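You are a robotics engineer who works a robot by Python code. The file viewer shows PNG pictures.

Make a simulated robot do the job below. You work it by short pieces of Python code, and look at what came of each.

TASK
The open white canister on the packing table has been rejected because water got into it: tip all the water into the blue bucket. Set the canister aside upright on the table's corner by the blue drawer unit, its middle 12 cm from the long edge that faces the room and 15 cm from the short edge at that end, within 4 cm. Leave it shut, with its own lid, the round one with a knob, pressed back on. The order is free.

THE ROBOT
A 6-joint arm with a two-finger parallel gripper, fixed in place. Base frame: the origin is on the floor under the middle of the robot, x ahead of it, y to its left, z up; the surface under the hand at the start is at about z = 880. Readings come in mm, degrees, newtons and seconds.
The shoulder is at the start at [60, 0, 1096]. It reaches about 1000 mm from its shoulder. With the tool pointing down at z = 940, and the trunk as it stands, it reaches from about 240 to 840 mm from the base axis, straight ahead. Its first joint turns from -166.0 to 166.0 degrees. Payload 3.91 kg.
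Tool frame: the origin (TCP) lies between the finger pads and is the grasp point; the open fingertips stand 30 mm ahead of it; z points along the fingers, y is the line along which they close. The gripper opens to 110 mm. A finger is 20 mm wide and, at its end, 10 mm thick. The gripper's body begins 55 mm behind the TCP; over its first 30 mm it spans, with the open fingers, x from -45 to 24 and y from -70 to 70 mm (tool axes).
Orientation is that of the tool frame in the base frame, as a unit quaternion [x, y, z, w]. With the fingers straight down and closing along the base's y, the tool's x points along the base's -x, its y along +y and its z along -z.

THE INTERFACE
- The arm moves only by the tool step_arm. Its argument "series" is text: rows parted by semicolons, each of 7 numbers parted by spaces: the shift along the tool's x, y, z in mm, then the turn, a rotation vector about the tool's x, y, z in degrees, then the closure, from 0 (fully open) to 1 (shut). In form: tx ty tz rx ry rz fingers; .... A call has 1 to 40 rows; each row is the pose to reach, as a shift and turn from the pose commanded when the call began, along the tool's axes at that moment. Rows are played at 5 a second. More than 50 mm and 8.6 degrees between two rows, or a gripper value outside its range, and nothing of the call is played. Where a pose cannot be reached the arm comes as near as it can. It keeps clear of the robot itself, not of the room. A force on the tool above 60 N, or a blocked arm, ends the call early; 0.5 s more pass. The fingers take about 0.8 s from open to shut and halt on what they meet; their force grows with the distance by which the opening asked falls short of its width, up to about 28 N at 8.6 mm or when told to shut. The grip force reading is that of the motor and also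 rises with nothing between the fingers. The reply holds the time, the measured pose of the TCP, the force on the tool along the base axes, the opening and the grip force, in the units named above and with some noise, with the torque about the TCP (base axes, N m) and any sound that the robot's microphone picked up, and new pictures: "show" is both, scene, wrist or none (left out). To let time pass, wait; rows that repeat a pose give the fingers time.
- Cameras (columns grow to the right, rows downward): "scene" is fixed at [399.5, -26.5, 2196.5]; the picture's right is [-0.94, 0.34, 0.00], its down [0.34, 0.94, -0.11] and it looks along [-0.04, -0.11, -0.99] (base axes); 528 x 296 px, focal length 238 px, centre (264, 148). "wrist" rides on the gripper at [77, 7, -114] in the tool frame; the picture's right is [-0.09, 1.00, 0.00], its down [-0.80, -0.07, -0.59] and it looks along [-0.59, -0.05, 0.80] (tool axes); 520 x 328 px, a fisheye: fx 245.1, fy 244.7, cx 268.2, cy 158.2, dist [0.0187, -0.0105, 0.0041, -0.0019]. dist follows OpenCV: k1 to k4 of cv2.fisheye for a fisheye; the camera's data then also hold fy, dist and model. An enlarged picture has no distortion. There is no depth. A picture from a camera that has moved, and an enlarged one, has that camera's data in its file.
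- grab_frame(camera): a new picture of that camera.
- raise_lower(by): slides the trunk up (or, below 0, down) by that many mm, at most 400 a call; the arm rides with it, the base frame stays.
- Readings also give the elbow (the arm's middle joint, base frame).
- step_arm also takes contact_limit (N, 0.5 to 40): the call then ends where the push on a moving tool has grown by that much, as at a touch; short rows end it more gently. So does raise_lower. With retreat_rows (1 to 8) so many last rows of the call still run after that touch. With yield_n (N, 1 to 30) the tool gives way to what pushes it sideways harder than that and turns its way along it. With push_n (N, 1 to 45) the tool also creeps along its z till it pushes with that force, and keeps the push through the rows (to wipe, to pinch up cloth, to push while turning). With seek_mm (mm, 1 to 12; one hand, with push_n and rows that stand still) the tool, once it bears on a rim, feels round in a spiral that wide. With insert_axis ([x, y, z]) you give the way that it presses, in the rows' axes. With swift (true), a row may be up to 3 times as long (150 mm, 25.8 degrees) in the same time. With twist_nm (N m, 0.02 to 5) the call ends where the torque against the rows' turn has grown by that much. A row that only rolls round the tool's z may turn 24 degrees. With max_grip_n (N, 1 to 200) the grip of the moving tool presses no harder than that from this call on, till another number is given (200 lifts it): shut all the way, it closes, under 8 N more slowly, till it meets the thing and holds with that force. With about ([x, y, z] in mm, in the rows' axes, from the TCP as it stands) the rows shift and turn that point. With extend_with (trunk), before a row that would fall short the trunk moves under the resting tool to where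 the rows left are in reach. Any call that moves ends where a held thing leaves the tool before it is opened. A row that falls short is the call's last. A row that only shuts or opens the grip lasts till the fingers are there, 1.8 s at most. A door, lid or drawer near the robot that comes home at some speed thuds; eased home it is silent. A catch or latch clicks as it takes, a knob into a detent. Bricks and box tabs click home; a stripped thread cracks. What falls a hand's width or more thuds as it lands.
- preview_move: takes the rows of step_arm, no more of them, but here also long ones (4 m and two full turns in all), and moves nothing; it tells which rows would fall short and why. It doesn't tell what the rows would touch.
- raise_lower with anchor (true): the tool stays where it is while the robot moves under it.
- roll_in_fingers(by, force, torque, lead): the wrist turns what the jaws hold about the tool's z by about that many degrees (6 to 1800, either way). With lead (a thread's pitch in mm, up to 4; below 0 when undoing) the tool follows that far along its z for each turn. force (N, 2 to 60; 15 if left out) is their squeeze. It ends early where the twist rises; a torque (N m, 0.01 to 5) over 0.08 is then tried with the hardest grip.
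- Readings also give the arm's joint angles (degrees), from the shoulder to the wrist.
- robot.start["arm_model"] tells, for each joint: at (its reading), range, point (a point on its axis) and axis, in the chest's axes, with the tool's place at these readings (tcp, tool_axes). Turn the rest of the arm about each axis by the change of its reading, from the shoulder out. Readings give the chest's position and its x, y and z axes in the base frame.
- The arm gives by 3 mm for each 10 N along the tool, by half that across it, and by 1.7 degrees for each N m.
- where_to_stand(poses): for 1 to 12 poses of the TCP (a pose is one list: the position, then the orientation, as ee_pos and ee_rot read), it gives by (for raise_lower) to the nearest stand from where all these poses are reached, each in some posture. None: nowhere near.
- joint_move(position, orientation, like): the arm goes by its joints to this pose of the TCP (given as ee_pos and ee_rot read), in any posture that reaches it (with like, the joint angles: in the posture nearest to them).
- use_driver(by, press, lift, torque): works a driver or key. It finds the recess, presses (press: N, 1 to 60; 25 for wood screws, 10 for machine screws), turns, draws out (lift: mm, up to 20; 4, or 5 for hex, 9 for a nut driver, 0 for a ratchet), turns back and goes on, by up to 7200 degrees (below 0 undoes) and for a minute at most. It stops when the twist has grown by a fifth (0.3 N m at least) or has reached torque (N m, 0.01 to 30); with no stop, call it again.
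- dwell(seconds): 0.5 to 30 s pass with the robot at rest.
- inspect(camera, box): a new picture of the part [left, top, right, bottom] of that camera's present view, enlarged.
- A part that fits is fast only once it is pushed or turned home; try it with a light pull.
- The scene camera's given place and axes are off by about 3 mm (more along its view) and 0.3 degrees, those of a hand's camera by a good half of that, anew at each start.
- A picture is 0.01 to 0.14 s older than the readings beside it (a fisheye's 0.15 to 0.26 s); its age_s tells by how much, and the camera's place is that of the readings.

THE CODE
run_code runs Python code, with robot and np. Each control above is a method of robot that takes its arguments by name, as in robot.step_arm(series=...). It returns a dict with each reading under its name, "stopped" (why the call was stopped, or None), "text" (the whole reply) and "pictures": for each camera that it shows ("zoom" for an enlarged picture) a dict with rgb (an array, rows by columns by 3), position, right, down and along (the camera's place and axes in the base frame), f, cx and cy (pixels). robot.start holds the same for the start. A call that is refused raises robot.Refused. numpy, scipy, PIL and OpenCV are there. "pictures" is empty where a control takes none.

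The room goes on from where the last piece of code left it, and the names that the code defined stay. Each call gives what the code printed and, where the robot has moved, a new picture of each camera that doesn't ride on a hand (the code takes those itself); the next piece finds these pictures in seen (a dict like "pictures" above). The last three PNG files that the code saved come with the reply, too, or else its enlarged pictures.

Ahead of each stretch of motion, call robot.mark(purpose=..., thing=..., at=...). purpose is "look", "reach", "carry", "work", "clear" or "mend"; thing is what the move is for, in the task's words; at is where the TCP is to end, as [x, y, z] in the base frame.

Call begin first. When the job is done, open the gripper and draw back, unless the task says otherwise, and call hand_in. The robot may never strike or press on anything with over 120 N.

Request:
begin()

```text
The code runs in /workdir/runs/start0.
time_s: 0.0
ee_pos: [246.1, -261.2, 1426.3]
ee_rot: [0.001, 1.0, 0.0, 0.0]
wrist_force: [0.2, 0.7, -0.6]
wrist_torque: [-0.01, 0.02, -0.03]
grip_width: 110.0
grip_force: 0.0
joint angles: [42.8, 2.0, 0.0, 63.4, 0.0, 114.6, -42.7]
elbow: [35.3, 20.6, 1528.7]
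trunk travel left (down, up): [-511.0, 29.0]
chest position: [0.3, 0.0, 1095.9]
chest axes: [[1.0, 0.0004, 0.0001], [-0.0004, 1.0, 0.0005], [-0.0001, -0.0005, 1.0]]
at 0 s; pictures: scene
```

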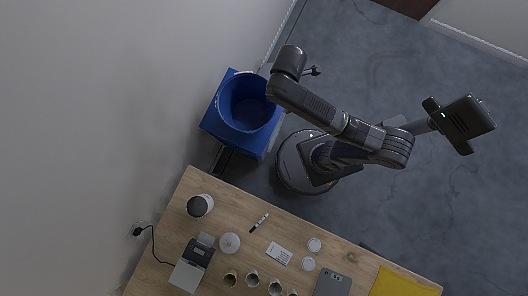

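```python
import json
from PIL import Image
s=robot.start
print({k:v for k,v in s.items() if k not in('pictures',)})
for k,p in s['pictures'].items():
    print(k,{a:b for a,b in p.items() if a!='rgb'})
r=robot.inspect(camera='scene',box=[150,170,350,296])
p=r['pictures']['zoom'];print(r['text'],{a:b for a,b in p.items() if a!='rgb'},p['rgb'].shape)
r2=robot.inspect(camera='scene',box=[180,40,340,190])
r3=robot.grab_frame(camera='wrist')
Image.fromarray(p['rgb']).save('a.png')
Image.fromarray(r2['pictures']['zoom']['rgb']).save('b.png')
Image.fromarray(r3['pictures']['wrist']['rgb']).save('c.png')
```

```text
{'stopped': None, 'text': 'time_s: 0.0\nee_pos: [246.1, -261.2, 1426.3]\nee_rot: [0.001, 1.0, 0.0, 0.0]\nwrist_force: [0.2, 0.7, -0.6]\nwrist_torque: [-0.01, 0.02, -0.03]\ngrip_width: 110.0\ngrip_force: 0.0\njoint angles: [42.8, 2.0, 0.0, 63.4, 0.0, 114.6, -42.7]\nelbow: [35.3, 20.6, 1528.7]\ntrunk travel left (down, up): [-511.0, 29.0]\nchest position: [0.3, 0.0, 1095.9]\nchest axes: [[1.0, 0.0004, 0.0001], [-0.0004, 1.0, 0.0005], [-0.0001, -0.0005, 1.0]]', 'time_s': 0.0, 'ee_pos': [246.1, -261.2, 1426.3], 'ee_rot': [0.001, 1.0, 0.0, 0.0], 'wrist_force': [0.2, 0.7, -0.6], 'wrist_torque': [-0.01, 0.02, -0.03], 'grip_width': 110.0, 'grip_force': 0.0, 'joint angles': [42.8, 2.0, 0.0, 63.4, 0.0, 114.6, -42.7], 'elbow': [35.3, 20.6, 1528.7], 'trunk travel left (down, up)': [-511.0, 29.0], 'chest position': [0.3, 0.0, 1095.9], 'chest axes': [[1.0, 0.0004, 0.0001], [-0.0004, 1.0, 0.0005], [-0.0001, -0.0005, 1.0]], 'arm_model': {'at': [42.79, 2.03, 0.0, 63.4, 0.02, 114.57, -42.74], 'range': [[-164.0, 164.0], [-84.0, 118.0], [0.0, 0.0], [2.0, 152.0], [-164.0, 164.0], [-115.0, 115.0], [-172.0, 172.0]], 'point': [[60.1, 0.4, -179.9], [60.1, 0.5, 0.1], [63.5, -2.5, 129.0], [34.7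, 24.3, 431.6], [126.8, -61.0, 434.1], [246.0, -259.9, 535.9], [246.0, -259.9, 465.9]], 'axis': [[-0.0001, -0.0005, -1.0], [0.6793, 0.7338, -0.0004], [0.0, 0.0, 0.0], [0.6793, 0.7338, -0.0004], [0.6674, -0.6176, 0.4161], [0.6792, 0.7339, -0.0001], [0.0002, -0.0003, -1.0]], 'slides': [False, False, False, False, False, False, False], 'tcp': [246.0, -260.0, 330.9], 'tool_axes': [[-1.0, 0.0007, -0.0002], [0.0007, 1.0, -0.0003], [0.0002, -0.0003, -1.0]]}}
scene {'position': array([ 399.5,  -26.5, 2196.5]), 'right': array([-0.941 ,  0.3385,  0.    ]), 'down': array([ 0.3364,  0.935 , -0.1119]), 'along': array([-0.0379, -0.1053, -0.9937]), 'f': 238.5, 'cx': 264.0, 'cy': 148.0, 'age_s': 0.119}
wrist {'position': array([ 167.4, -254.4, 1540.4]), 'right': array([0.0889, 0.996 , 0.0015]), 'down': array([ 0.8009, -0.0724,  0.5945]), 'along': array([ 0.5922, -0.0516, -0.8041]), 'f': 245.1, 'cx': 268.2, 'cy': 158.2, 'fy': 244.7, 'dist': array([ 0.0187, -0.0105,  0.0041, -0.0019]), 'model': 'fisheye', 'age_s': 0.224}
2.35 times; it has an f, cx and cy of its own {'position': array([ 399.5,  -26.5, 2196.5]), 'right': array([-0.941 ,  0.3385,  0.    ]), 'down': array([ 0.3364,  0.935 , -0.1119]), 'along': array([-0.0379, -0.1053, -0.9937]), 'f': 560.3, 'cx': 296.9, 'cy': -51.7, 'age_s': 0.119} (296, 528, 3)
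at 0 s; pictures: a.png, b.png, c.png
```

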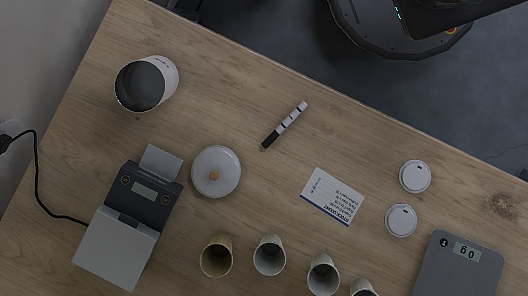

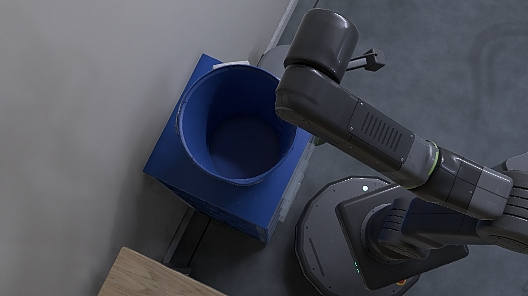

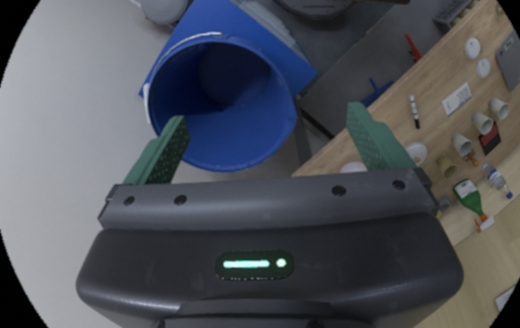

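```python
import cv2
from scipy.spatial.transform import Rotation as Rot
def ray(p,u,v):
    if p.get('model')=='fisheye':
        K=np.array([[p['f'],0,p['cx']],[0,p['fy'],p['cy']],[0,0,1.]])
        x,y=cv2.fisheye.undistortPoints(np.array([[[u,v]]],float),K,np.array(p['dist'],float))[0,0]
    else:
        x=(u-p['cx'])/p['f'];y=(v-p['cy'])/p.get('fy',p['f'])
    d=np.array(p['along'])+x*np.array(p['right'])+y*np.array(p['down'])
    return d/np.linalg.norm(d)
def onz(p,u,v,z):
    d=ray(p,u,v);o=np.array(p['position']);return o+d*(z-o[2])/d[2]
def proj(p,P):
    P=np.atleast_2d(np.array(P,float))-np.array(p['position'])
    c=np.stack([P@np.array(p['right']),P@np.array(p['down']),P@np.array(p['along'])],1)
    if p.get('model')=='fisheye':
        r=np.hypot(c[:,0],c[:,1]);th=np.arctan2(r,c[:,2]);k=p['dist']
        td=th*(1+k[0]*th**2+k[1]*th**4+k[2]*th**6+k[3]*th**8)
        return np.stack([p['cx']+p['f']*td*c[:,0]/r,p['cy']+p['fy']*td*c[:,1]/r],1)
    return np.stack([p['cx']+p['f']*c[:,0]/c[:,2],p['cy']+p.get('fy',p['f'])*c[:,1]/c[:,2]],1)
def tri(obs):
    A=np.zeros((3,3));b=np.zeros(3)
    for p,u,v in obs:
        d=ray(p,u,v);M=np.eye(3)-np.outer(d,d);A+=M;b+=M@np.array(p['position'])
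    X=np.linalg.solve(A,b)
    return X,[np.linalg.norm(np.cross(X-np.array(p['position']),ray(p,u,v))) for p,u,v in obs]
def zoom(cam,box,name=None,sc=2):
    r=robot.inspect(camera=cam,box=box);p=r['pictures']['zoom']
    if name: save(p,name,sc)
    return p
def save(p,name,sc=2):
    im=Image.fromarray(p['rgb']);im.resize((im.width*sc,im.height*sc),Image.LANCZOS).save(name)
Zc=zoom('scene',[170,182,236,230],'a.png')
Zl=zoom('scene',[200,220,266,268],'b.png')
Zw=zoom('wrist',[320,60,520,240],'c.png')
for p in (Zc,Zl,Zw): print({a:b for a,b in p.items() if a!='rgb'},p['rgb'].shape)
```

```text
{'position': array([ 399.5,  -26.5, 2196.5]), 'right': array([-0.941 ,  0.3385,  0.    ]), 'down': array([ 0.3364,  0.935 , -0.1119]), 'along': array([-0.0379, -0.1053, -0.9937]), 'f': 1470.8, 'cx': 640.2, 'cy': -209.7, 'age_s': 0.119} (296, 528, 3)
{'position': array([ 399.5,  -26.5, 2196.5]), 'right': array([-0.941 ,  0.3385,  0.    ]), 'down': array([ 0.3364,  0.935 , -0.1119]), 'along': array([-0.0379, -0.1053, -0.9937]), 'f': 1470.8, 'cx': 455.2, 'cy': -444.0, 'age_s': 0.119} (296, 528, 3)
{'position': array([ 167.4, -254.4, 1540.4]), 'right': array([0.0889, 0.996 , 0.0015]), 'down': array([ 0.8009, -0.0724,  0.5945]), 'along': array([ 0.5922, -0.0516, -0.8041]), 'f': 329.5, 'cx': -70.9, 'cy': 282.2, 'age_s': 0.224} (520, 520, 3)
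at 0 s; pictures: a.png, b.png, c.png
```

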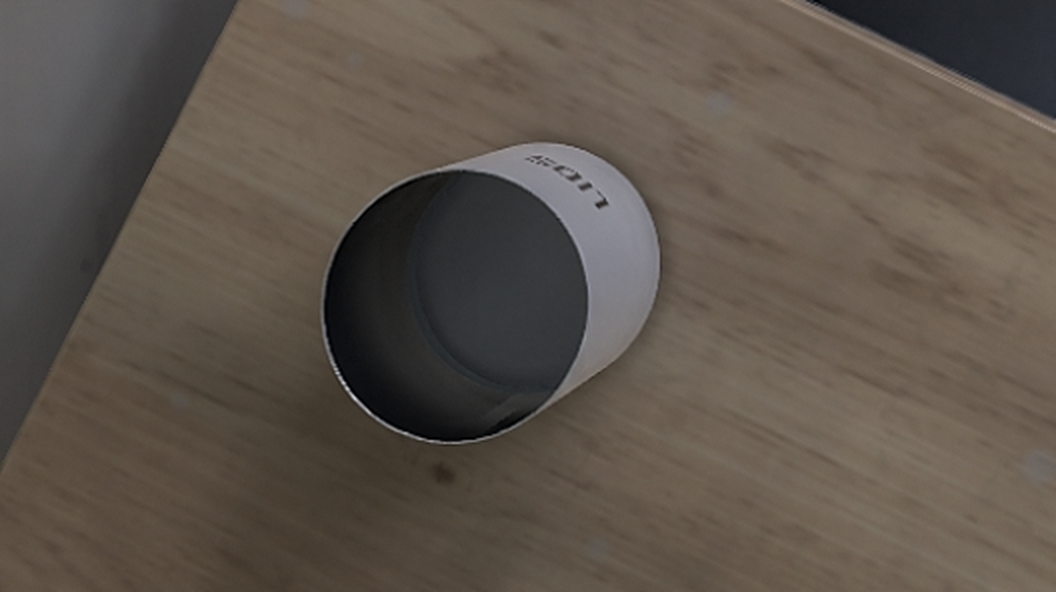

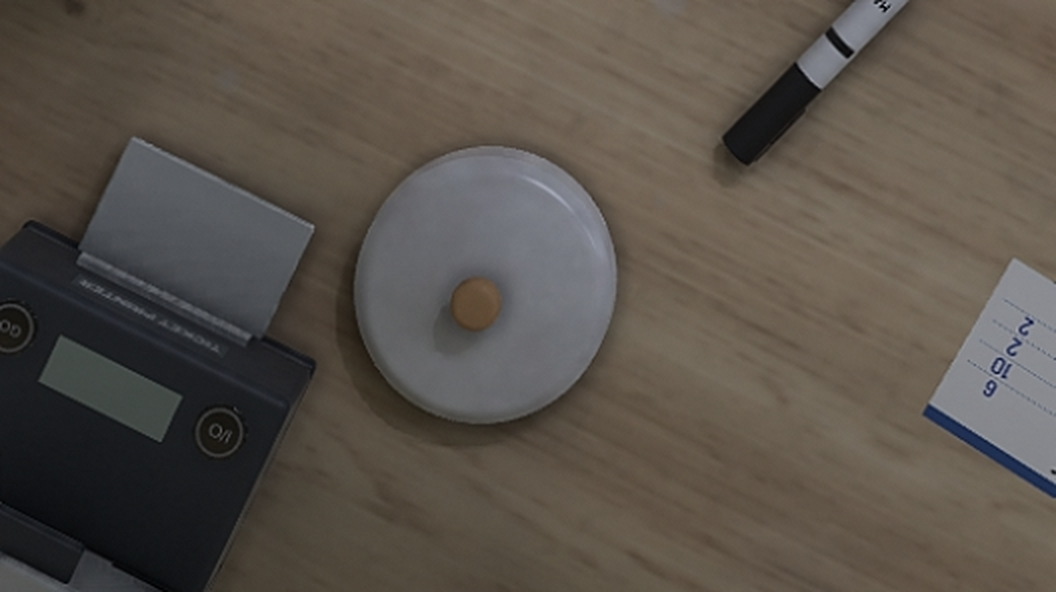

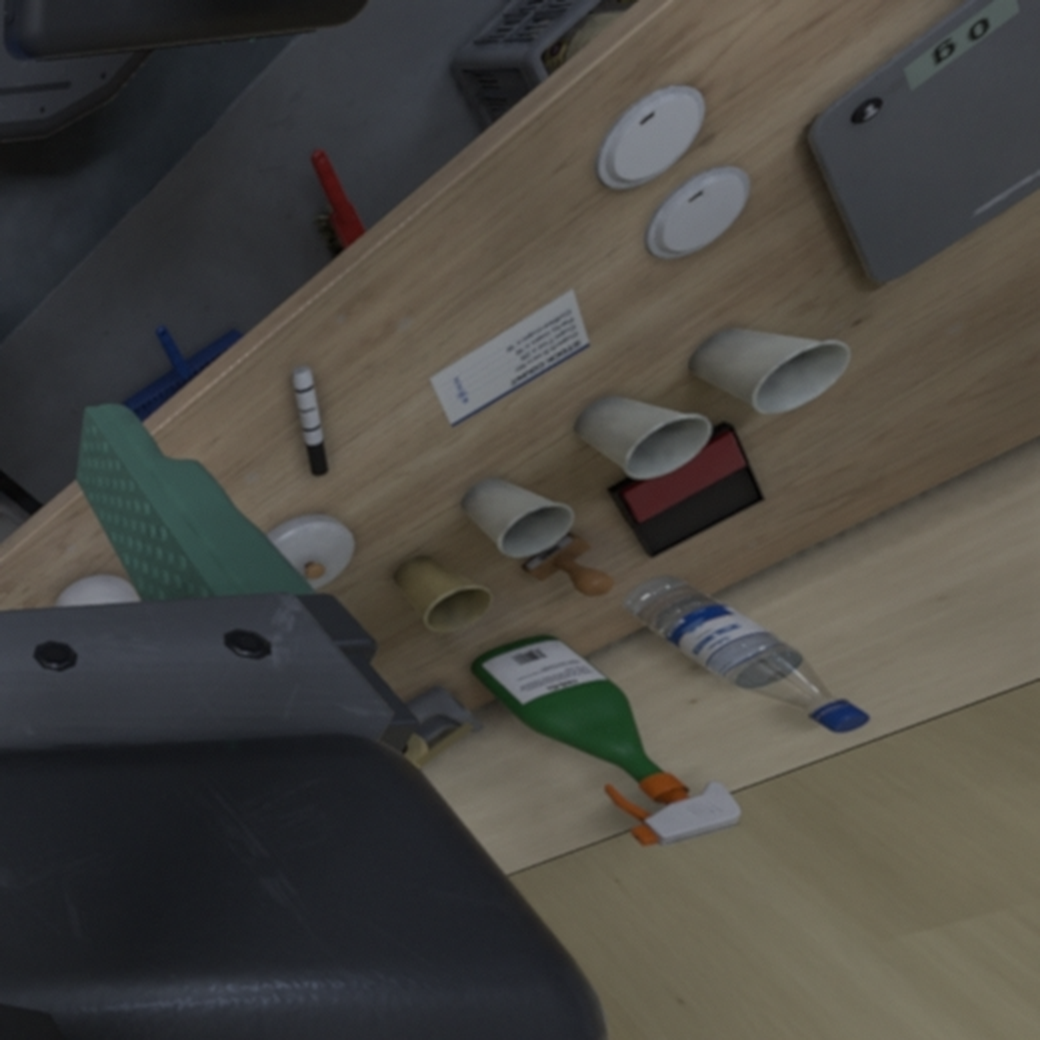

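```python
np.set_printoptions(precision=1,suppress=True)
def h(u): return (u+.5)/2-.5
for n,a,b in [('tip',(738,152),(319,472)),('knob',(476,303),(314,571)),('c1',(1014,259),(430,379)),('c2',(922,412),(451,427))]:
    print(n,tri([(Zl,a[0]/2,a[1]/2),(Zw,b[0]/2,b[1]/2)]))
Zb=zoom('scene',[190,55,300,170],'a.png',3)
Zwb=zoom('wrist',[120,0,330,190],'b.png')
Zt=zoom('scene',[110,150,280,296],'c.png',3)
for p in (Zb,Zwb,Zt): print({a:b for a,b in p.items() if a!='rgb'},p['rgb'].shape)
```

```text
tip (array([573.4, 236. , 876.7]), [np.float64(0.10924340012622517), np.float64(0.1092434001262722)])
knob (array([693.6, 251. , 907. ]), [np.float64(0.5580492092143307), np.float64(0.5580492092145743)])
c1 (array([475.5, 321.2, 869.3]), [np.float64(1.150018449847963), np.float64(1.1500184498481456)])
c2 (array([534.8, 368. , 868.4]), [np.float64(1.3020048388755805), np.float64(1.3020048388755772)])
{'position': array([ 399.5,  -26.5, 2196.5]), 'right': array([-0.9,  0.3,  0. ]), 'down': array([ 0.3,  0.9, -0.1]), 'along': array([-0. , -0.1, -1. ]), 'f': 613.9, 'cx': 312.9, 'cy': 239.4, 'age_s': 0.119} (296, 528, 3)
{'position': array([ 167.4, -254.4, 1540.4]), 'right': array([0.1, 1. , 0. ]), 'down': array([ 0.8, -0.1,  0.6]), 'along': array([ 0.6, -0.1, -0.8]), 'f': 463.8, 'cx': 380.8, 'cy': 429.1, 'age_s': 0.224} (520, 520, 3)
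{'position': array([ 399.5,  -26.5, 2196.5]), 'right': array([-0.9,  0.3,  0. ]), 'down': array([ 0.3,  0.9, -0.1]), 'along': array([-0. , -0.1, -1. ]), 'f': 483.5, 'cx': 403.9, 'cy': -4.1, 'age_s': 0.119} (296, 528, 3)
at 0 s; pictures: a.png, b.png, c.png
```

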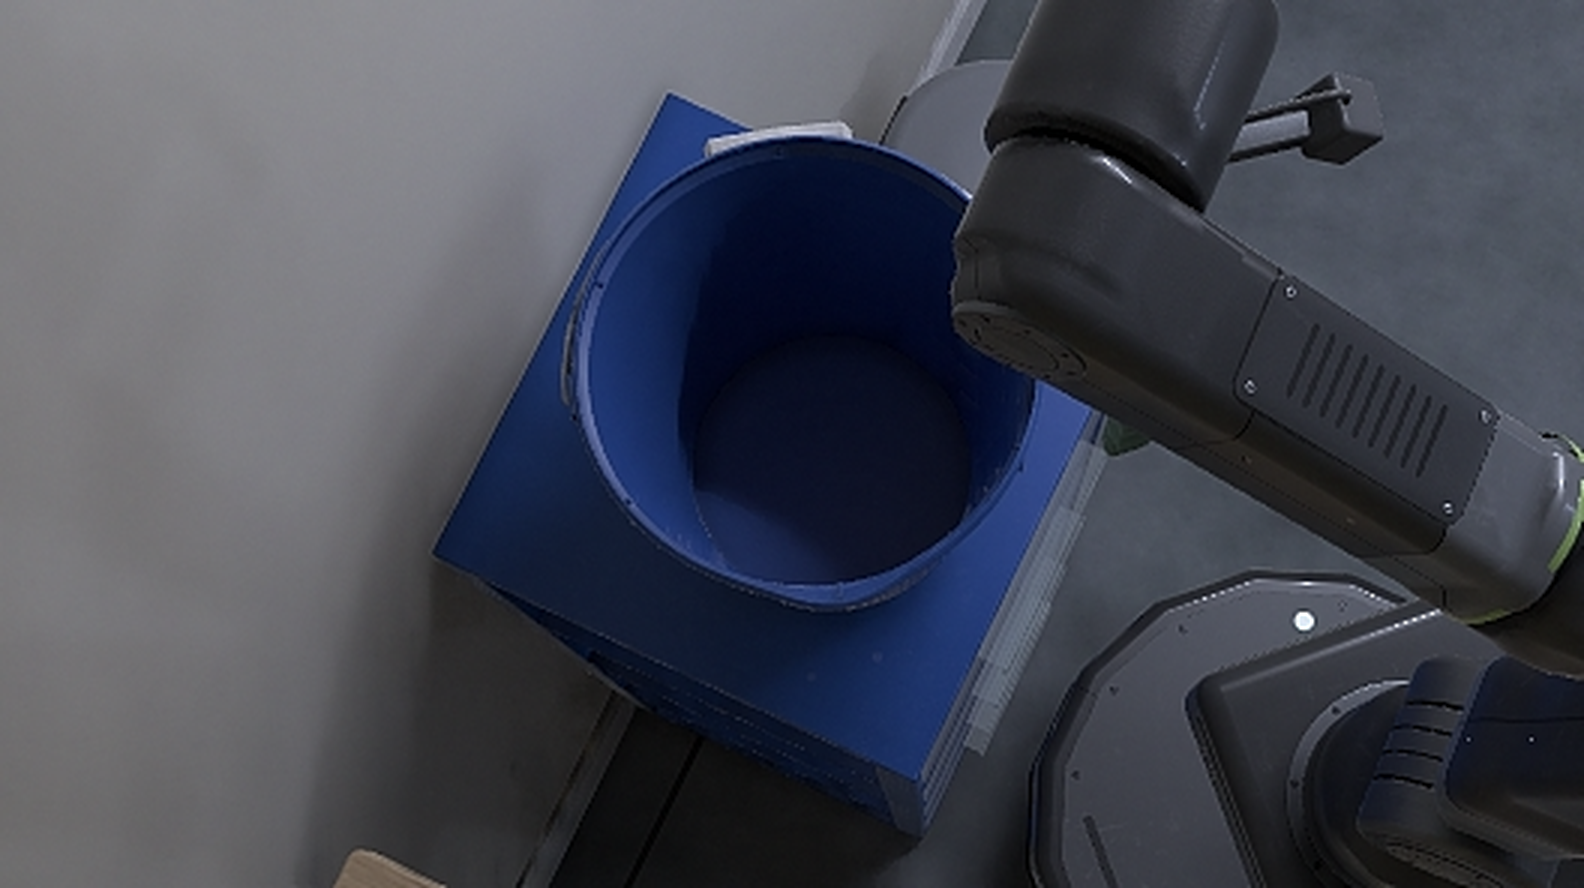

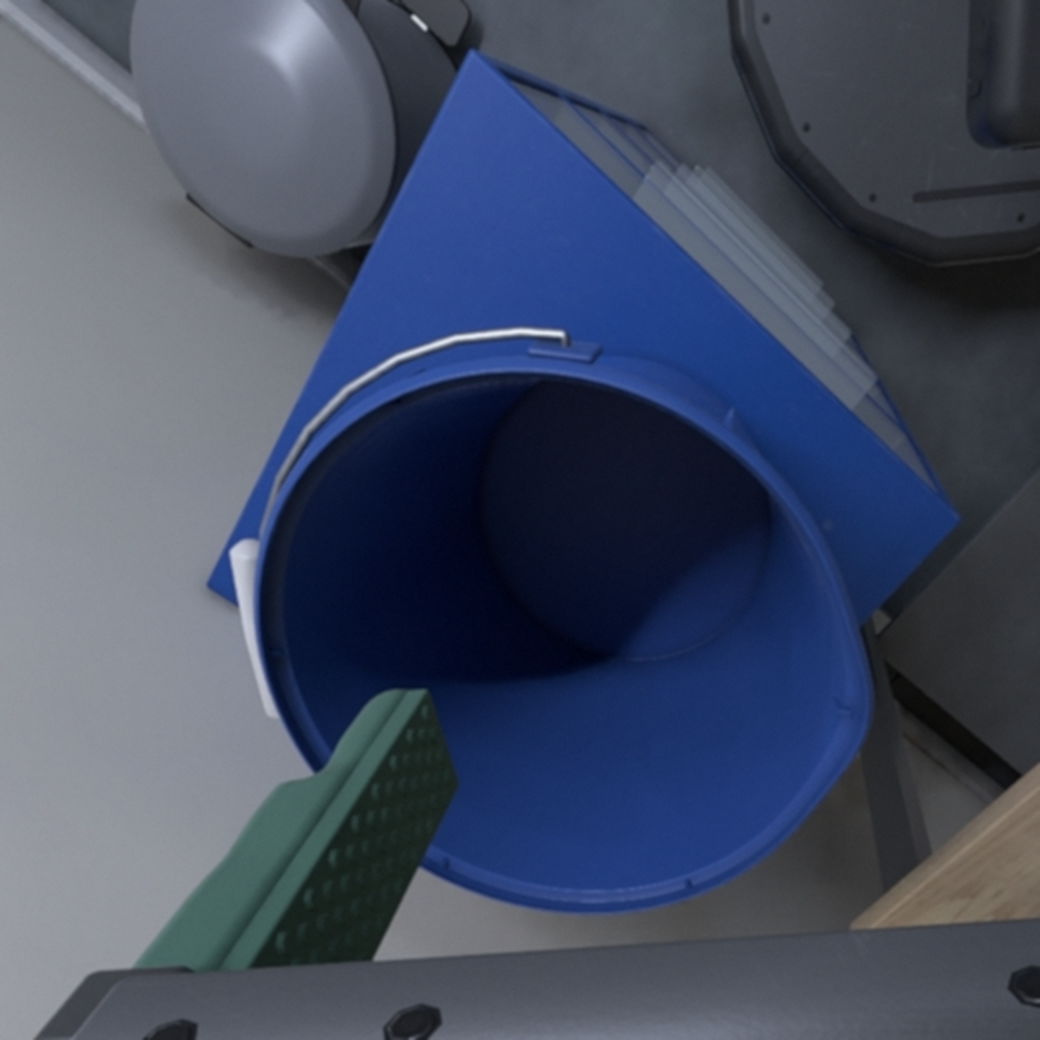

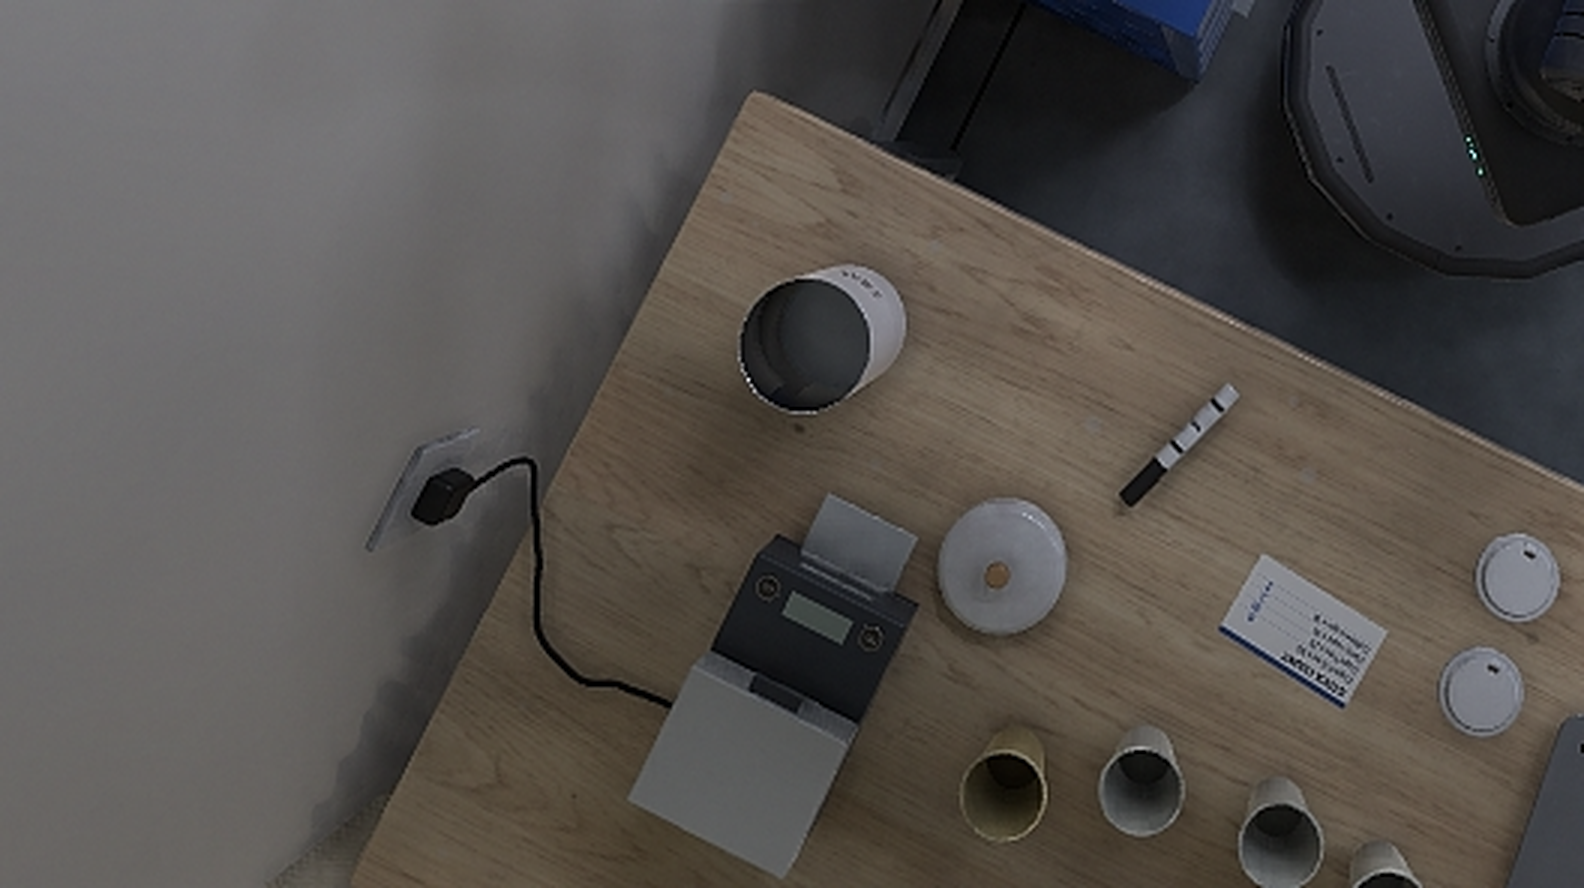

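```python
from scipy.optimize import least_squares
print('table corner',tri([(Zt,752/3,90/3),(Zwb,853/2,928/2)]))
print('unit corner',tri([(Zb,918/3,778/3),(Zwb,959/2,518/2)]))
print('unit corner2',tri([(Zb,668/3,93/3),(Zwb,207/2,586/2)]))
zt=869
for uv in [(752,90),(1000,212),(1300,355),(1580,492),(550,487),(355,880)]:
    print(uv,onz(Zt,uv[0]/3,uv[1]/3,zt))
def fitcirc(obs,x0,fixz=None,fixr=None):
    def f(x):
        z=x[2] if fixz is None else fixz; r=x[3] if fixr is None else fixr
        return [np.linalg.norm(onz(p,u,v,z)[:2]-x[:2])-r for p,u,v in obs]
    s=least_squares(f,x0);return s.x,np.array(s.fun)
ob=[(Zb,u/3,v/3) for u,v in [(800,137),(700,165),(620,235),(580,330),(582,430),(625,510),(700,570),(940,560),(1010,480),(1035,400),(960,185),(890,150)]]
ob+=[(Zwb,u/2,v/2) for u,v in [(500,360),(400,380),(300,465),(258,580),(275,700),(440,875),(580,912),(720,885),(820,540),(740,440),(630,378)]]
print('bucket',fitcirc(ob,[400,-300,1100,140]))
rim=[(Zc,u/2,v/2) for u,v in [(455,168),(380,196),(335,255),(322,315),(345,390),(400,434),(455,443),(530,418),(575,360),(589,295),(570,230),(520,184)]]
bot=[(Zc,u/2,v/2) for u,v in [(545,142),(600,157),(640,195),(660,260),(650,315),(625,352)]]
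print('can bottom',fitcirc(bot,[750,50,zt,55],fixz=zt))
for z in (980,1000,1020,1040): print('rim',z,fitcirc(rim,[750,50,z,55],fixz=z)[0])
lid=[(Zl,u/2,v/2) for u,v in [(490,146),(400,182),(356,280),(385,375),(480,424),(575,385),(617,280),(585,190)]]
print('lid',fitcirc(lid,[700,250,zt,55],fixz=zt+8))
```

```text
table corner (array([ 783.4, -220.9,  836. ]), [np.float64(5.038720836840941), np.float64(5.038720836841043)])
unit corner (array([ 377.3, -131.3,  865.4]), [np.float64(0.43168067880448996), np.float64(0.4316806788044053)])
unit corner2 (array([ 379.8, -689.8,  857.1]), [np.float64(1.1152672858059995), np.float64(1.1152672858056094)])
(752, 90) [ 776.  -220.8  869. ]
(1000, 212) [598.4 -39.8 869. ]
(1300, 355) [386.5 171.  869. ]
(1580, 492) [194.  366.5 869. ]
(550, 487) [1051.8   53.4  869. ]
(355, 880) [1305.1  310.8  869. ]
bucket (array([ 358.6, -366.4, 1130.6,  140.6]), array([-0.8, -1.3, -1.8, -1.8,  0.6,  0.4,  0.6,  2.2, -1.7, -4.7,  0.7,
       -1. ,  0.8,  2. ,  0.8,  0.9,  1.6,  0.9,  0.5,  0.3, -0.5,  0.6,
        0.9]))
can bottom (array([761.5,   8.9, 869. ,  54.3]), array([-0.1,  0.1, -0. , -0.2,  0.2, -0.1]))
rim 980 [ 767.5    9.5 1093.    54.3]
rim 1000 [ 761.4    8.9 1000.    53.4]
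rim 1020 [ 755.4    8.3 -207.8   52.5]
rim 1040 [ 749.3    7.7 -241.9   51.6]
lid (array([694. , 251.1, 869. ,  57.2]), array([ 0.5,  0. , -0.8,  0.1,  0.8, -0.1, -0.8,  0.3]))
at 0 s; pictures: none, as the robot has not moved
```

```python
def avgzoom(cam,box,n=6):
    ps=[robot.inspect(camera=cam,box=box)['pictures']['zoom'] for i in range(n)]
    p=dict(ps[0]);p['rgbf']=np.mean([q['rgb'].astype(float) for q in ps],0);p['rgb']=p['rgbf'].round().astype(np.uint8)
    for k in('position','right','down','along'): p[k]=np.mean([q[k] for q in ps],0)
    return p
def saveg(p,name,sc=3,g=0.5,crop=None):
    a=(255*(p.get('rgbf',p['rgb'])/255.)**g).clip(0,255).astype(np.uint8)
    im=Image.fromarray(a)
    if crop: im=im.crop(crop)
    im.resize((im.width*sc,im.height*sc),Image.BICUBIC).save(name)
Zc=avgzoom('scene',[170,182,236,230]);saveg(Zc,'a.png',5,0.5,(140,50,350,240))
Zl=avgzoom('scene',[200,220,266,268]);saveg(Zl,'b.png',5,0.7,(150,50,330,240))
Zwl=avgzoom('wrist',[395,132,440,177]);saveg(Zwl,'c.png',2,0.8)
```

```text
at 0 s; pictures: a.png, b.png, c.png
```

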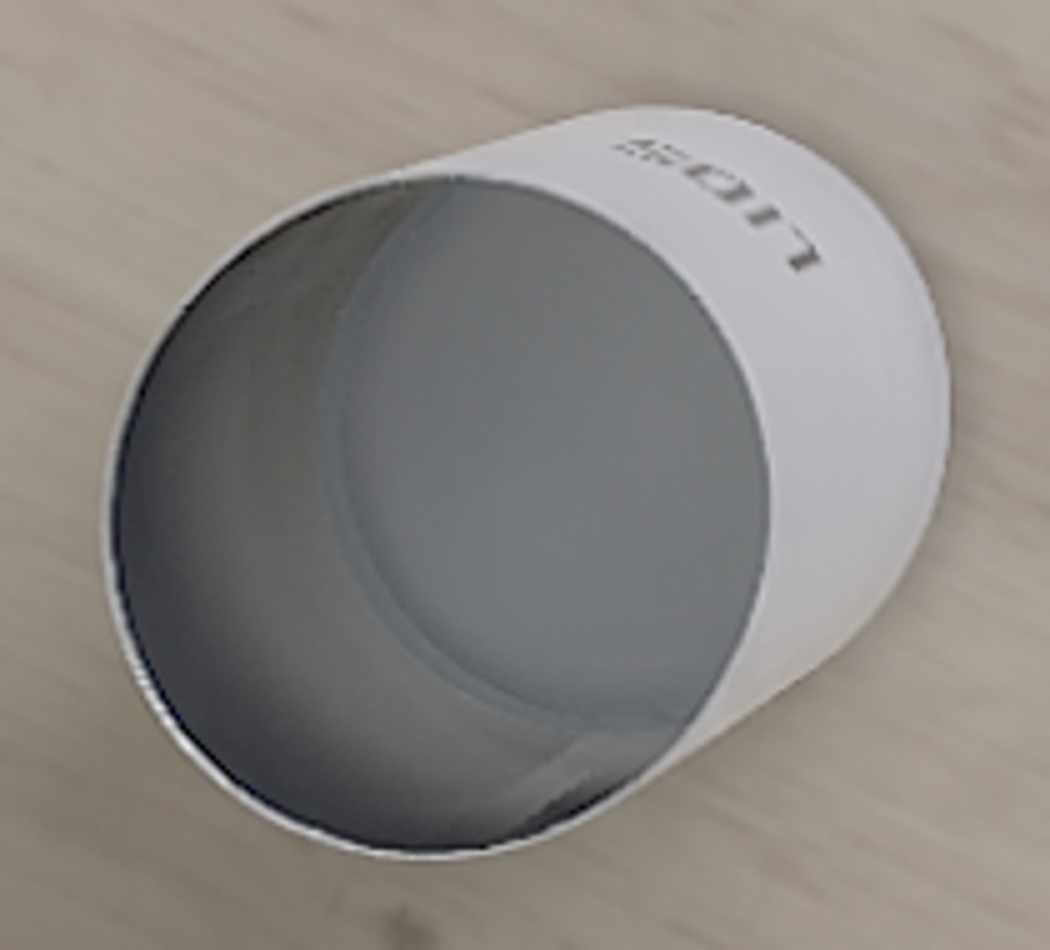

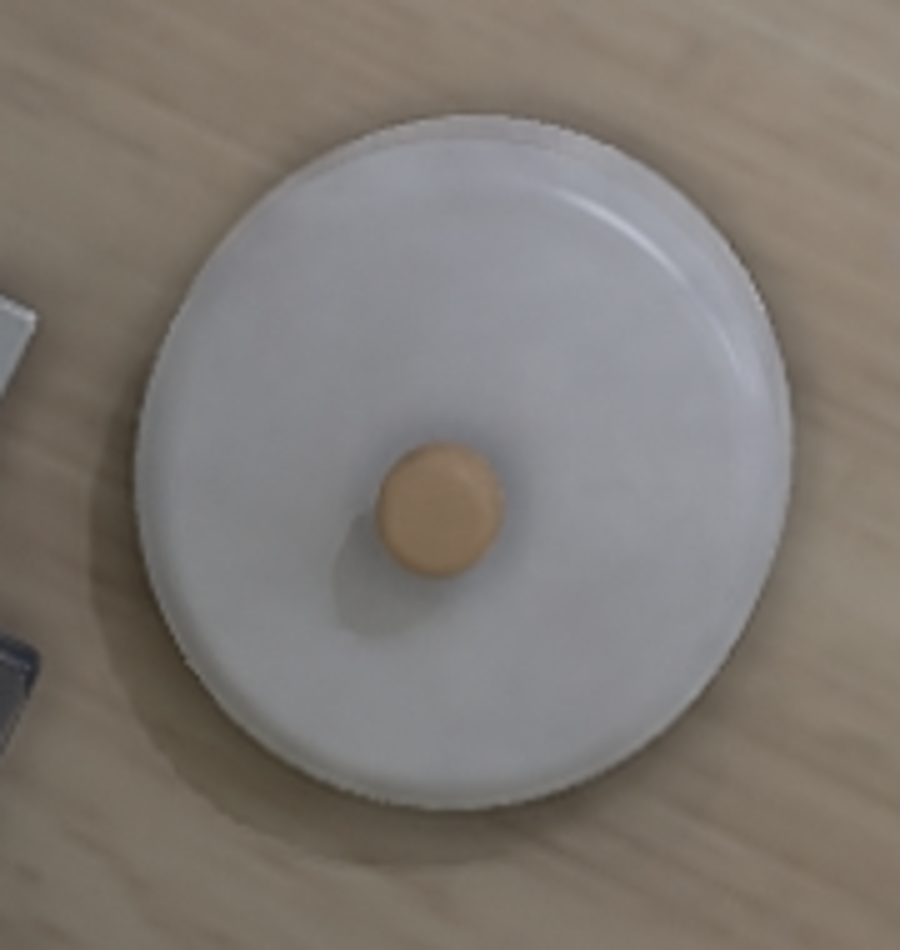

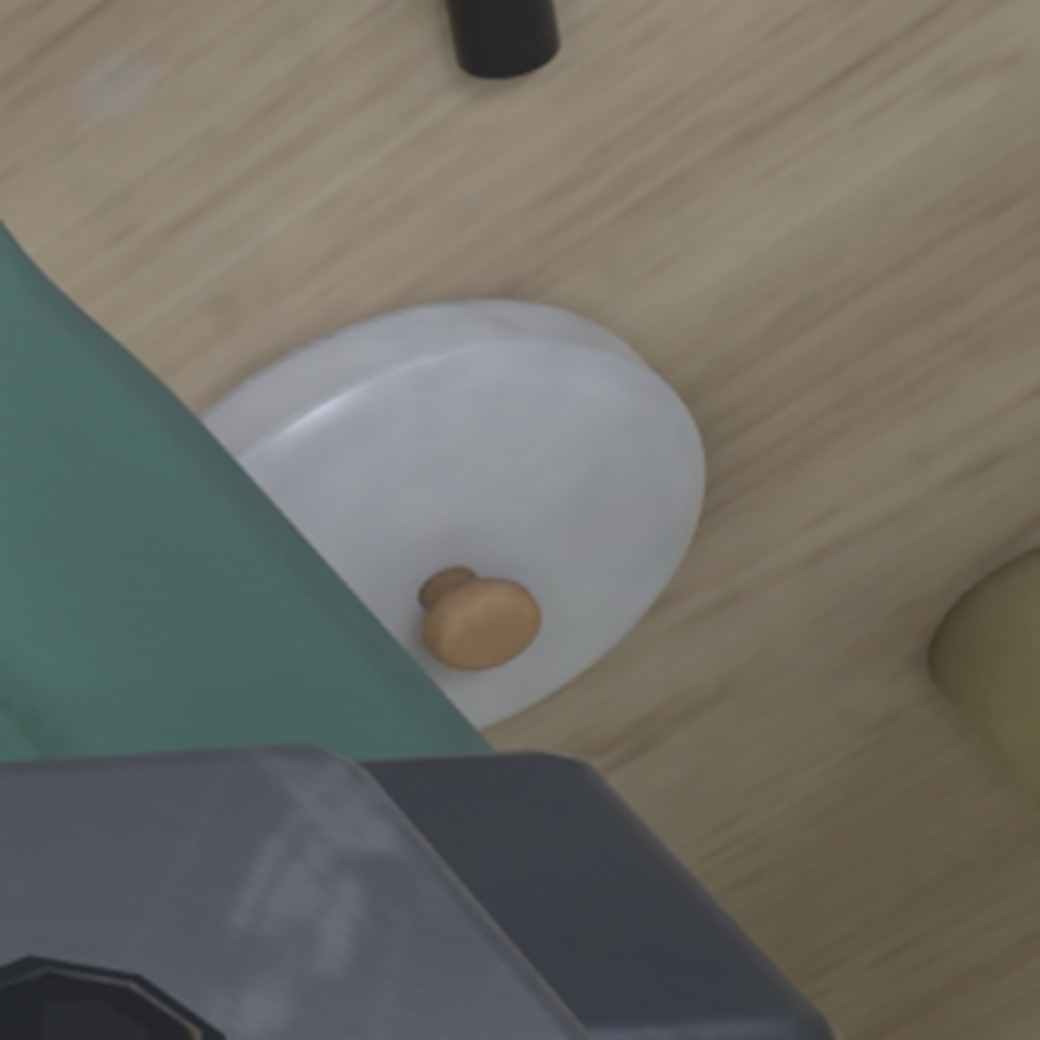

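```python
def cz(pts,ox,oy,sc,p): return [(p,ox+u/sc,oy+v/sc) for u,v in pts]
rimo=cz([(102,520),(112,440),(150,345),(215,258),(300,195),(110,620),(150,720),(225,800),(320,848),(420,863),(520,848),(600,812)],140,50,5,Zc)
rimi=cz([(112,520),(125,430),(185,310),(310,205),(440,176),(560,197),(690,290),(755,410),(771,510),(750,630),(690,730),(560,825),(420,851),(300,828),(200,755),(130,640)],140,50,5,Zc)
boto=cz([(660,104),(760,128),(850,185),(920,280),(951,400),(940,500),(900,590)],140,50,5,Zc)
wat=cz([(400,225),(345,305),(322,400),(330,520),(385,630),(480,705),(600,738)],140,50,5,Zc)
bin_=cz([(440,205),(370,290),(342,420),(365,540),(430,645),(520,700),(640,718)],140,50,5,Zc)
def f(x):
    c=x[:2];r,ri,zr,zw,zb=x[2:]
    e=[]
    for ob,z,rr in((rimo,zr,r),(rimi,zr,ri),(boto,zt,r),(wat,zw,ri),(bin_,zb,ri)):
        e+=[np.linalg.norm(onz(p,u,v,z)[:2]-c)-rr for p,u,v in ob]
    return e
s=least_squares(f,[761,9,54,52,1000,885,872]);print(s.x,np.array(s.fun))
AM=robot.start['arm_model']
q0=np.array(AM['at']);PT=np.array(AM['point']);AX=np.array(AM['axis']);RNG=np.array(AM['range'])
chest=np.array(robot.start['chest position']);CA=np.array(robot.start['chest axes']).T
def fk(q,cz_=None,full=False):
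    R=np.eye(3);t=np.zeros(3);pts=[]
    for i in range(7):
        pts.append(R@PT[i]+t)
        if i==2: continue
        Ri=Rot.from_rotvec(AX[i]/np.linalg.norm(AX[i])*np.radians(q[i]-q0[i])).as_matrix()
        t=t+R@(PT[i]-Ri@PT[i]);R=R@Ri
    c=chest.copy()
    if cz_ is not None:c[2]=cz_
    P=c+CA@(R@np.array(AM['tcp'])+t);RR=CA@R@np.array(AM['tool_axes']).T
    if full: return P,RR,[c+CA@p for p in pts]
    return P,RR
IDX=[0,1,3,4,5,6]
def ik(P,R,qi,cz_=None,bound=True):
    qi=np.array(qi,float)
    def f(x):
        q=np.zeros(7);q[IDX]=x;p,r=fk(q,cz_)
        return np.r_[p-P,300*Rot.from_matrix(r@R.T).as_rotvec()]
    if bound: s=least_squares(f,np.clip(qi[IDX],RNG[IDX,0]+.01,RNG[IDX,1]-.01),bounds=(RNG[IDX,0],RNG[IDX,1]))
    else: s=least_squares(f,qi[IDX],method='lm')
    q=np.zeros(7);q[IDX]=s.x;return q,np.linalg.norm(s.fun)
print(fk(q0))
```

```text
[762.2   9.   54.6  52.8 996.7 883.8 869.3] [-0.6 -0.6 -0.5  0.2  0.9  0.1  0.9  0.8  0.3 -0.2 -0.6 -0.9 -0.4 -0.3
 -0.1  0.6  0.3  0.  -0.3 -0.3  0.1  0.4  0.2 -0.1 -0.2  0.4  0.1 -0.1
  0.1 -0.4 -0.5 -0.3  0.3  0.5  0.7 -0.   0.4 -0.3 -0.2  0.1 -0.1  0.3
 -0.7  0.7  0.1 -0.2  0.5 -0.1 -0.9]
(array([ 246.4, -260.1, 1426.7]), array([[-1.,  0.,  0.],
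       [ 0.,  1.,  0.],
       [-0.,  0., -1.]]))
at 0 s; pictures: none, as the robot has not moved
```

```python
from scipy.interpolate import CubicSpline, PchipInterpolator
RD=np.diag([-1.,1,-1])
cmd={'P':np.array(robot.start['ee_pos']),'R':Rot.from_quat(robot.start['ee_rot']).as_matrix(),'g':0.}
def rows(poses):
    out=[]
    for P,R,g in poses:
        t=cmd['R'].T@(np.array(P)-cmd['P']);rv=Rot.from_matrix(cmd['R'].T@R).as_rotvec(degrees=True)
        out.append(' '.join('%.3f'%v for v in [*t,*rv,g]))
    return '; '.join(out)
def steps(poses):
    pp=[(cmd['P'],cmd['R'],0)]+list(poses)
    return max(np.linalg.norm(np.array(b[0])-a[0]) for a,b in zip(pp,pp[1:])),max(np.degrees(Rot.from_matrix(a[1].T@b[1]).magnitude()) for a,b in zip(pp,pp[1:]))
def play(poses,**kw):
    r=robot.step_arm(series=rows(poses),**kw)
    if r['stopped'] is None:
        cmd['P']=np.array(poses[-1][0],float);cmd['R']=poses[-1][1];cmd['g']=poses[-1][2]
    else:
        cmd['P']=np.array(r['ee_pos']);cmd['R']=Rot.from_quat(r['ee_rot']).as_matrix()
    print(r['text']);return r
def ease(n,a=0.25,b=None):
    b=a if b is None else b
    t=np.linspace(0,1,2001);v=np.minimum(1,np.minimum(t/max(a,1e-6),(1-t)/max(b,1e-6)));v=np.sin(v*np.pi/2)
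    s=np.cumsum(v);s-=s[0];s/=s[-1];return np.interp(np.arange(1,n+1)/n,t,s)
def bez(C,ss):
    from math import comb
    C=np.array(C,float);k=len(C)-1;t=np.linspace(0,1,1001)
    B=sum(comb(k,i)*(t**i*(1-t)**(k-i))[:,None]*C[i] for i in range(k+1))
    L=np.r_[0,np.cumsum(np.linalg.norm(np.diff(B,axis=0),axis=1))];L/=L[-1]
    return np.stack([np.interp(ss,L,B[:,j]) for j in range(3)],1)
def slerp(R0,R1,s): return R0@Rot.from_rotvec(s*Rot.from_matrix(R0.T@R1).as_rotvec()).as_matrix()
def sm(x): x=np.clip(x,0,1);return x*x*(3-2*x)
BC=np.array([358.6,-366.4,1131.])
dp=np.array([np.cos(np.radians(50)),np.sin(np.radians(50)),0]) # way the water leaves
def Rpour(th):
    R0=np.stack([np.cross(dp,[0,0,-1.]),dp,[0,0,-1.]],1)
    return Rot.from_rotvec(np.cross([0,0,1.],dp)*np.radians(th)).as_matrix()@R0
LIP=np.array([0,107.5,-20.])
q=q0.copy()
for th,hh in [(0,165),(30,150),(60,100),(75,70),(90,55),(105,60),(115,75)]:
    R=Rpour(th);P=BC+[0,0,hh]-R@LIP
    q,e=ik(P,R,q);print(th,P,q,round(e,1),fk(q,full=True)[2][5])
pre=np.array([762.2,9-53.7,1060])
print(ik(pre,RD,q0),ik(pre-[0,0,85],RD,q0))
ss=ease(20);pts=bez([cmd['P'],[520,-140,1380],pre+[0,0,170],pre],ss)
path=[(p,slerp(cmd['R'],RD,s),0.62*sm(s*1.3)) for p,s in zip(pts,ss)]
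print(steps(path));print(robot.preview_move(series=rows(path))['text'])
```

```text
0 [ 289.5 -448.7 1276. ] [ 55.6  25.2   0.   60.9  -0.   93.9 -15.6] 0.0 [ 289.6 -448.7 1481. ]
30 [ 292.3 -445.4 1317.4] [ 44.1  21.3   0.   69.  -29.9  87.6  -3.4] 0.0 [ 358.3 -366.9 1494.9]
60 [ 312.9 -420.8 1314.1] [ 33.8  22.3   0.   84.2 -59.6  87.   17.3] 0.0 [ 427.1 -284.9 1416.5]
75 [ 328.3 -402.5 1299.7] [ 30.   25.7   0.   91.2 -72.1  91.8  28.5] 0.0 [ 455.6 -250.8 1352.7]
90 [ 345.7 -381.7 1293.5] [ 27.4  30.3   0.   95.6 -82.5 100.2  36.5] 0.0 [ 477.6 -224.7 1293.4]
105 [ 364.1 -359.9 1300. ] [ 26.2  34.6   0.   97.8 -92.1 110.2  40.2] 0.0 [ 491.4 -208.2 1246.9]
115 [ 376.2 -345.5 1311.9] [ 26.7  36.    0.   98.9 -99.9 115.   39.5] 9.2 [ 491.9 -203.6 1229.6]
(array([-1.6, 60.1,  0. , 36.1, -0. , 83.8,  1.6]), np.float64(2.8054348597479035e-13)) (array([-1.6, 64.6,  0. , 41. , -0. , 74.3,  1.6]), np.float64(1.3604393177025972e-13))
(np.float64(43.644043068740906), np.float64(0.007001721439804179))
every row is in reach
at 0 s; pictures: scene
```

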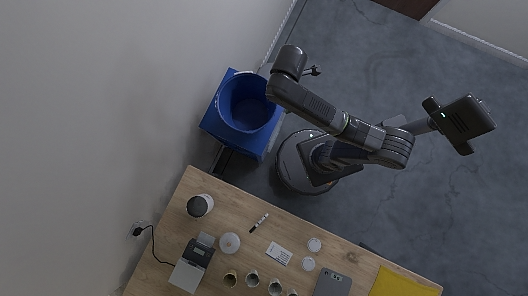

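```python
for az in (70,80,90):
    dp=np.array([np.cos(np.radians(az)),np.sin(np.radians(az)),0]);q=q0.copy();pp=[]
    for th,hh in [(0,165),(30,150),(60,100),(90,55),(105,60),(120,85)]:
        R=Rpour(th);P=BC+[0,0,hh]-R@LIP;pp.append((P,R,0))
        q,e=ik(P,R,q);print(az,th,P,q,round(e,1),fk(q,full=True)[2][5])
    print(robot.preview_move(series=rows(pp))['text'])
```

```text
70 0 [ 321.8 -467.4 1276. ] [ 53.9  29.6   0.   54.6  -0.   95.8 -33.8] 0.0 [ 321.9 -467.4 1481. ]
70 30 [ 323.3 -463.3 1317.4] [ 44.   21.3   0.   68.7 -27.8  78.3 -21. ] 0.0 [ 358.5 -366.9 1494.9]
70 60 [ 334.3 -433.2 1314.1] [ 34.8  17.6   0.   90.6 -64.1  68.5   9.3] 0.0 [ 395.1 -266.3 1416.5]
70 90 [ 351.8 -385.2 1293.5] [ 29.   23.1   0.  106.4 -95.8  83.1  39.9] 0.0 [ 421.9 -192.6 1293.4]
70 105 [ 361.5 -358.4 1300. ] [  27.6   27.2    0.   109.8 -105.7   95.9   47.1] 0.0 [ 429.3 -172.4 1246.9]
70 120 [ 371.1 -332.2 1319.1] [  28.    30.4    0.   111.  -115.3  108.4   49.4] 0.0 [ 431.8 -165.4 1216.5]
every row is in reach
80 0 [ 339.9 -472.3 1276. ] [ 52.6  31.5   0.   51.8  -0.   96.7 -42.6] 0.0 [ 340.  -472.2 1481. ]
80 30 [ 340.7 -467.9 1317.4] [ 43.8  21.3   0.   68.4 -25.6  74.1 -30.3] 0.0 [ 358.5 -367.  1494.9]
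80 60 [ 346.3 -436.4 1314.1] [ 35.9  15.5   0.   93.3 -65.7  58.7   4.9] 0.0 [ 377.1 -261.5 1416.5]
80 90 [ 355.1 -386.1 1293.5] [  31.7   19.5    0.   111.1 -104.5   73.7   42.7] 0.0 [ 390.8 -184.2 1293.4]
80 105 [ 360.1 -358.  1300. ] [  30.3   23.5    0.   115.  -115.    88.4   51.5] 0.0 [ 394.5 -163.  1246.9]
80 120 [ 364.9 -330.5 1319.1] [  30.6   26.8    0.   116.4 -123.8  102.6   54.9] 0.0 [ 395.8 -155.7 1216.5]
every row is in reach
90 0 [ 358.6 -473.9 1276. ] [ 51.2  33.1   0.   49.3  -0.   97.5 -51.2] 0.0 [ 358.6 -473.9 1481. ]
90 30 [ 358.6 -469.5 1317.4] [ 43.7  21.2   0.   68.  -22.6  70.6 -39.9] 0.0 [ 358.6 -367.  1494.9]
90 60 [ 358.6 -437.5 1314.1] [ 37.4  13.5   0.   95.7 -66.5  48.6  -0.1] 0.0 [ 358.7 -259.9 1416.6]
90 90 [ 358.6 -386.4 1293.5] [  36.    16.1    0.   115.  -115.5   63.7   47.1] 0.0 [ 358.6 -181.4 1293.4]
90 105 [ 358.6 -357.9 1300. ] [  34.8   19.8    0.   119.3 -126.5   80.5   57. ] 0.0 [ 358.6 -159.9 1246.9]
90 120 [ 358.6 -330.  1319.1] [  35.    23.3    0.   120.9 -134.4   96.6   61.2] 0.0 [ 358.6 -152.5 1216.5]
every row is in reach
at 0 s; pictures: scene
```

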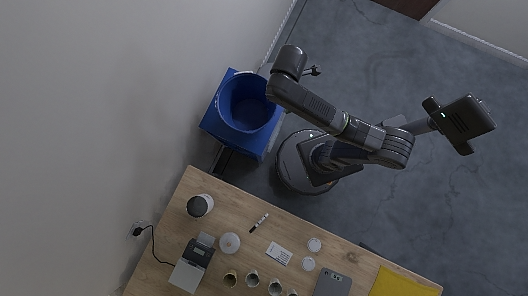

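```python
robot.mark(purpose='reach',thing='open white canister',at=[762,-45,975])
r=play(path,show='wrist')
W1=r['pictures']['wrist'];save(W1,'a.png')
print(proj(W1,[[762,9,997],[694,251,900]]))
```

```text
time_s: 5.2
ee_pos: [761.7, -43.2, 1060.9]
ee_rot: [0.002, 1.0, 0.001, 0.0]
wrist_force: [-0.3, 0.3, -0.1]
wrist_torque: [-0.01, 0.0, 0.02]
grip_width: 41.2
grip_force: 0.0
joint angles: [-1.7, 59.5, 0.0, 36.9, 0.1, 83.5, 1.8]
elbow: [406.5, 10.0, 1357.2]
joints allow a turn about the tool's z of: [170.0, -170.0]
trunk travel left (down, up): [-511.0, 29.0]
chest position: [3.7, 0.0, 1094.7]
chest axes: [[1.0, 0.0, -0.002], [0.0, 1.0, 0.0], [0.002, 0.0, 1.0]]
[[333.9 100.7]
 [480.9  28.2]]
at 5 s; pictures: scene, a.png
```

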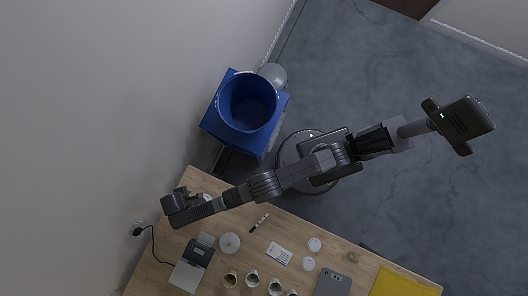

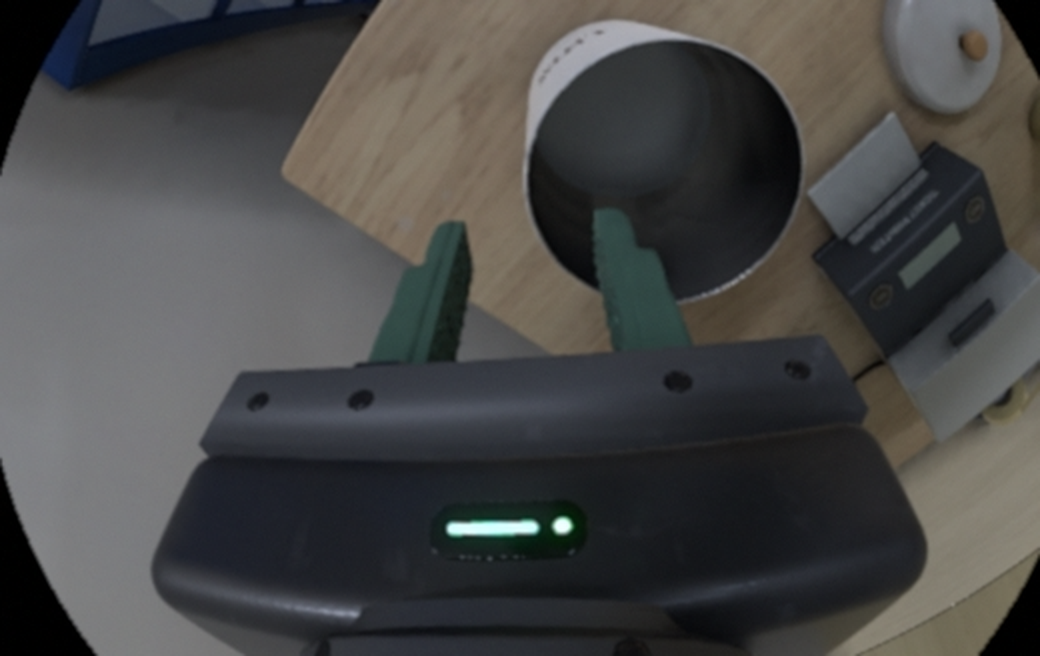

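```python
Wc=avgzoom('wrist',[250,0,415,165],4);saveg(Wc,'a.png',2,0.7)
Wl=avgzoom('wrist',[436,0,506,66],4);saveg(Wl,'b.png',2,0.7)
Wt=avgzoom('wrist',[120,0,290,180],4);saveg(Wt,'c.png',2,0.7)
print(Wc['position'],Wl['position'],Wt['position'])
```

```text
[ 683.5  -37.1 1174.4] [ 683.5  -37.1 1174.4] [ 683.5  -37.1 1174.4]
at 5 s; pictures: a.png, b.png, c.png
```

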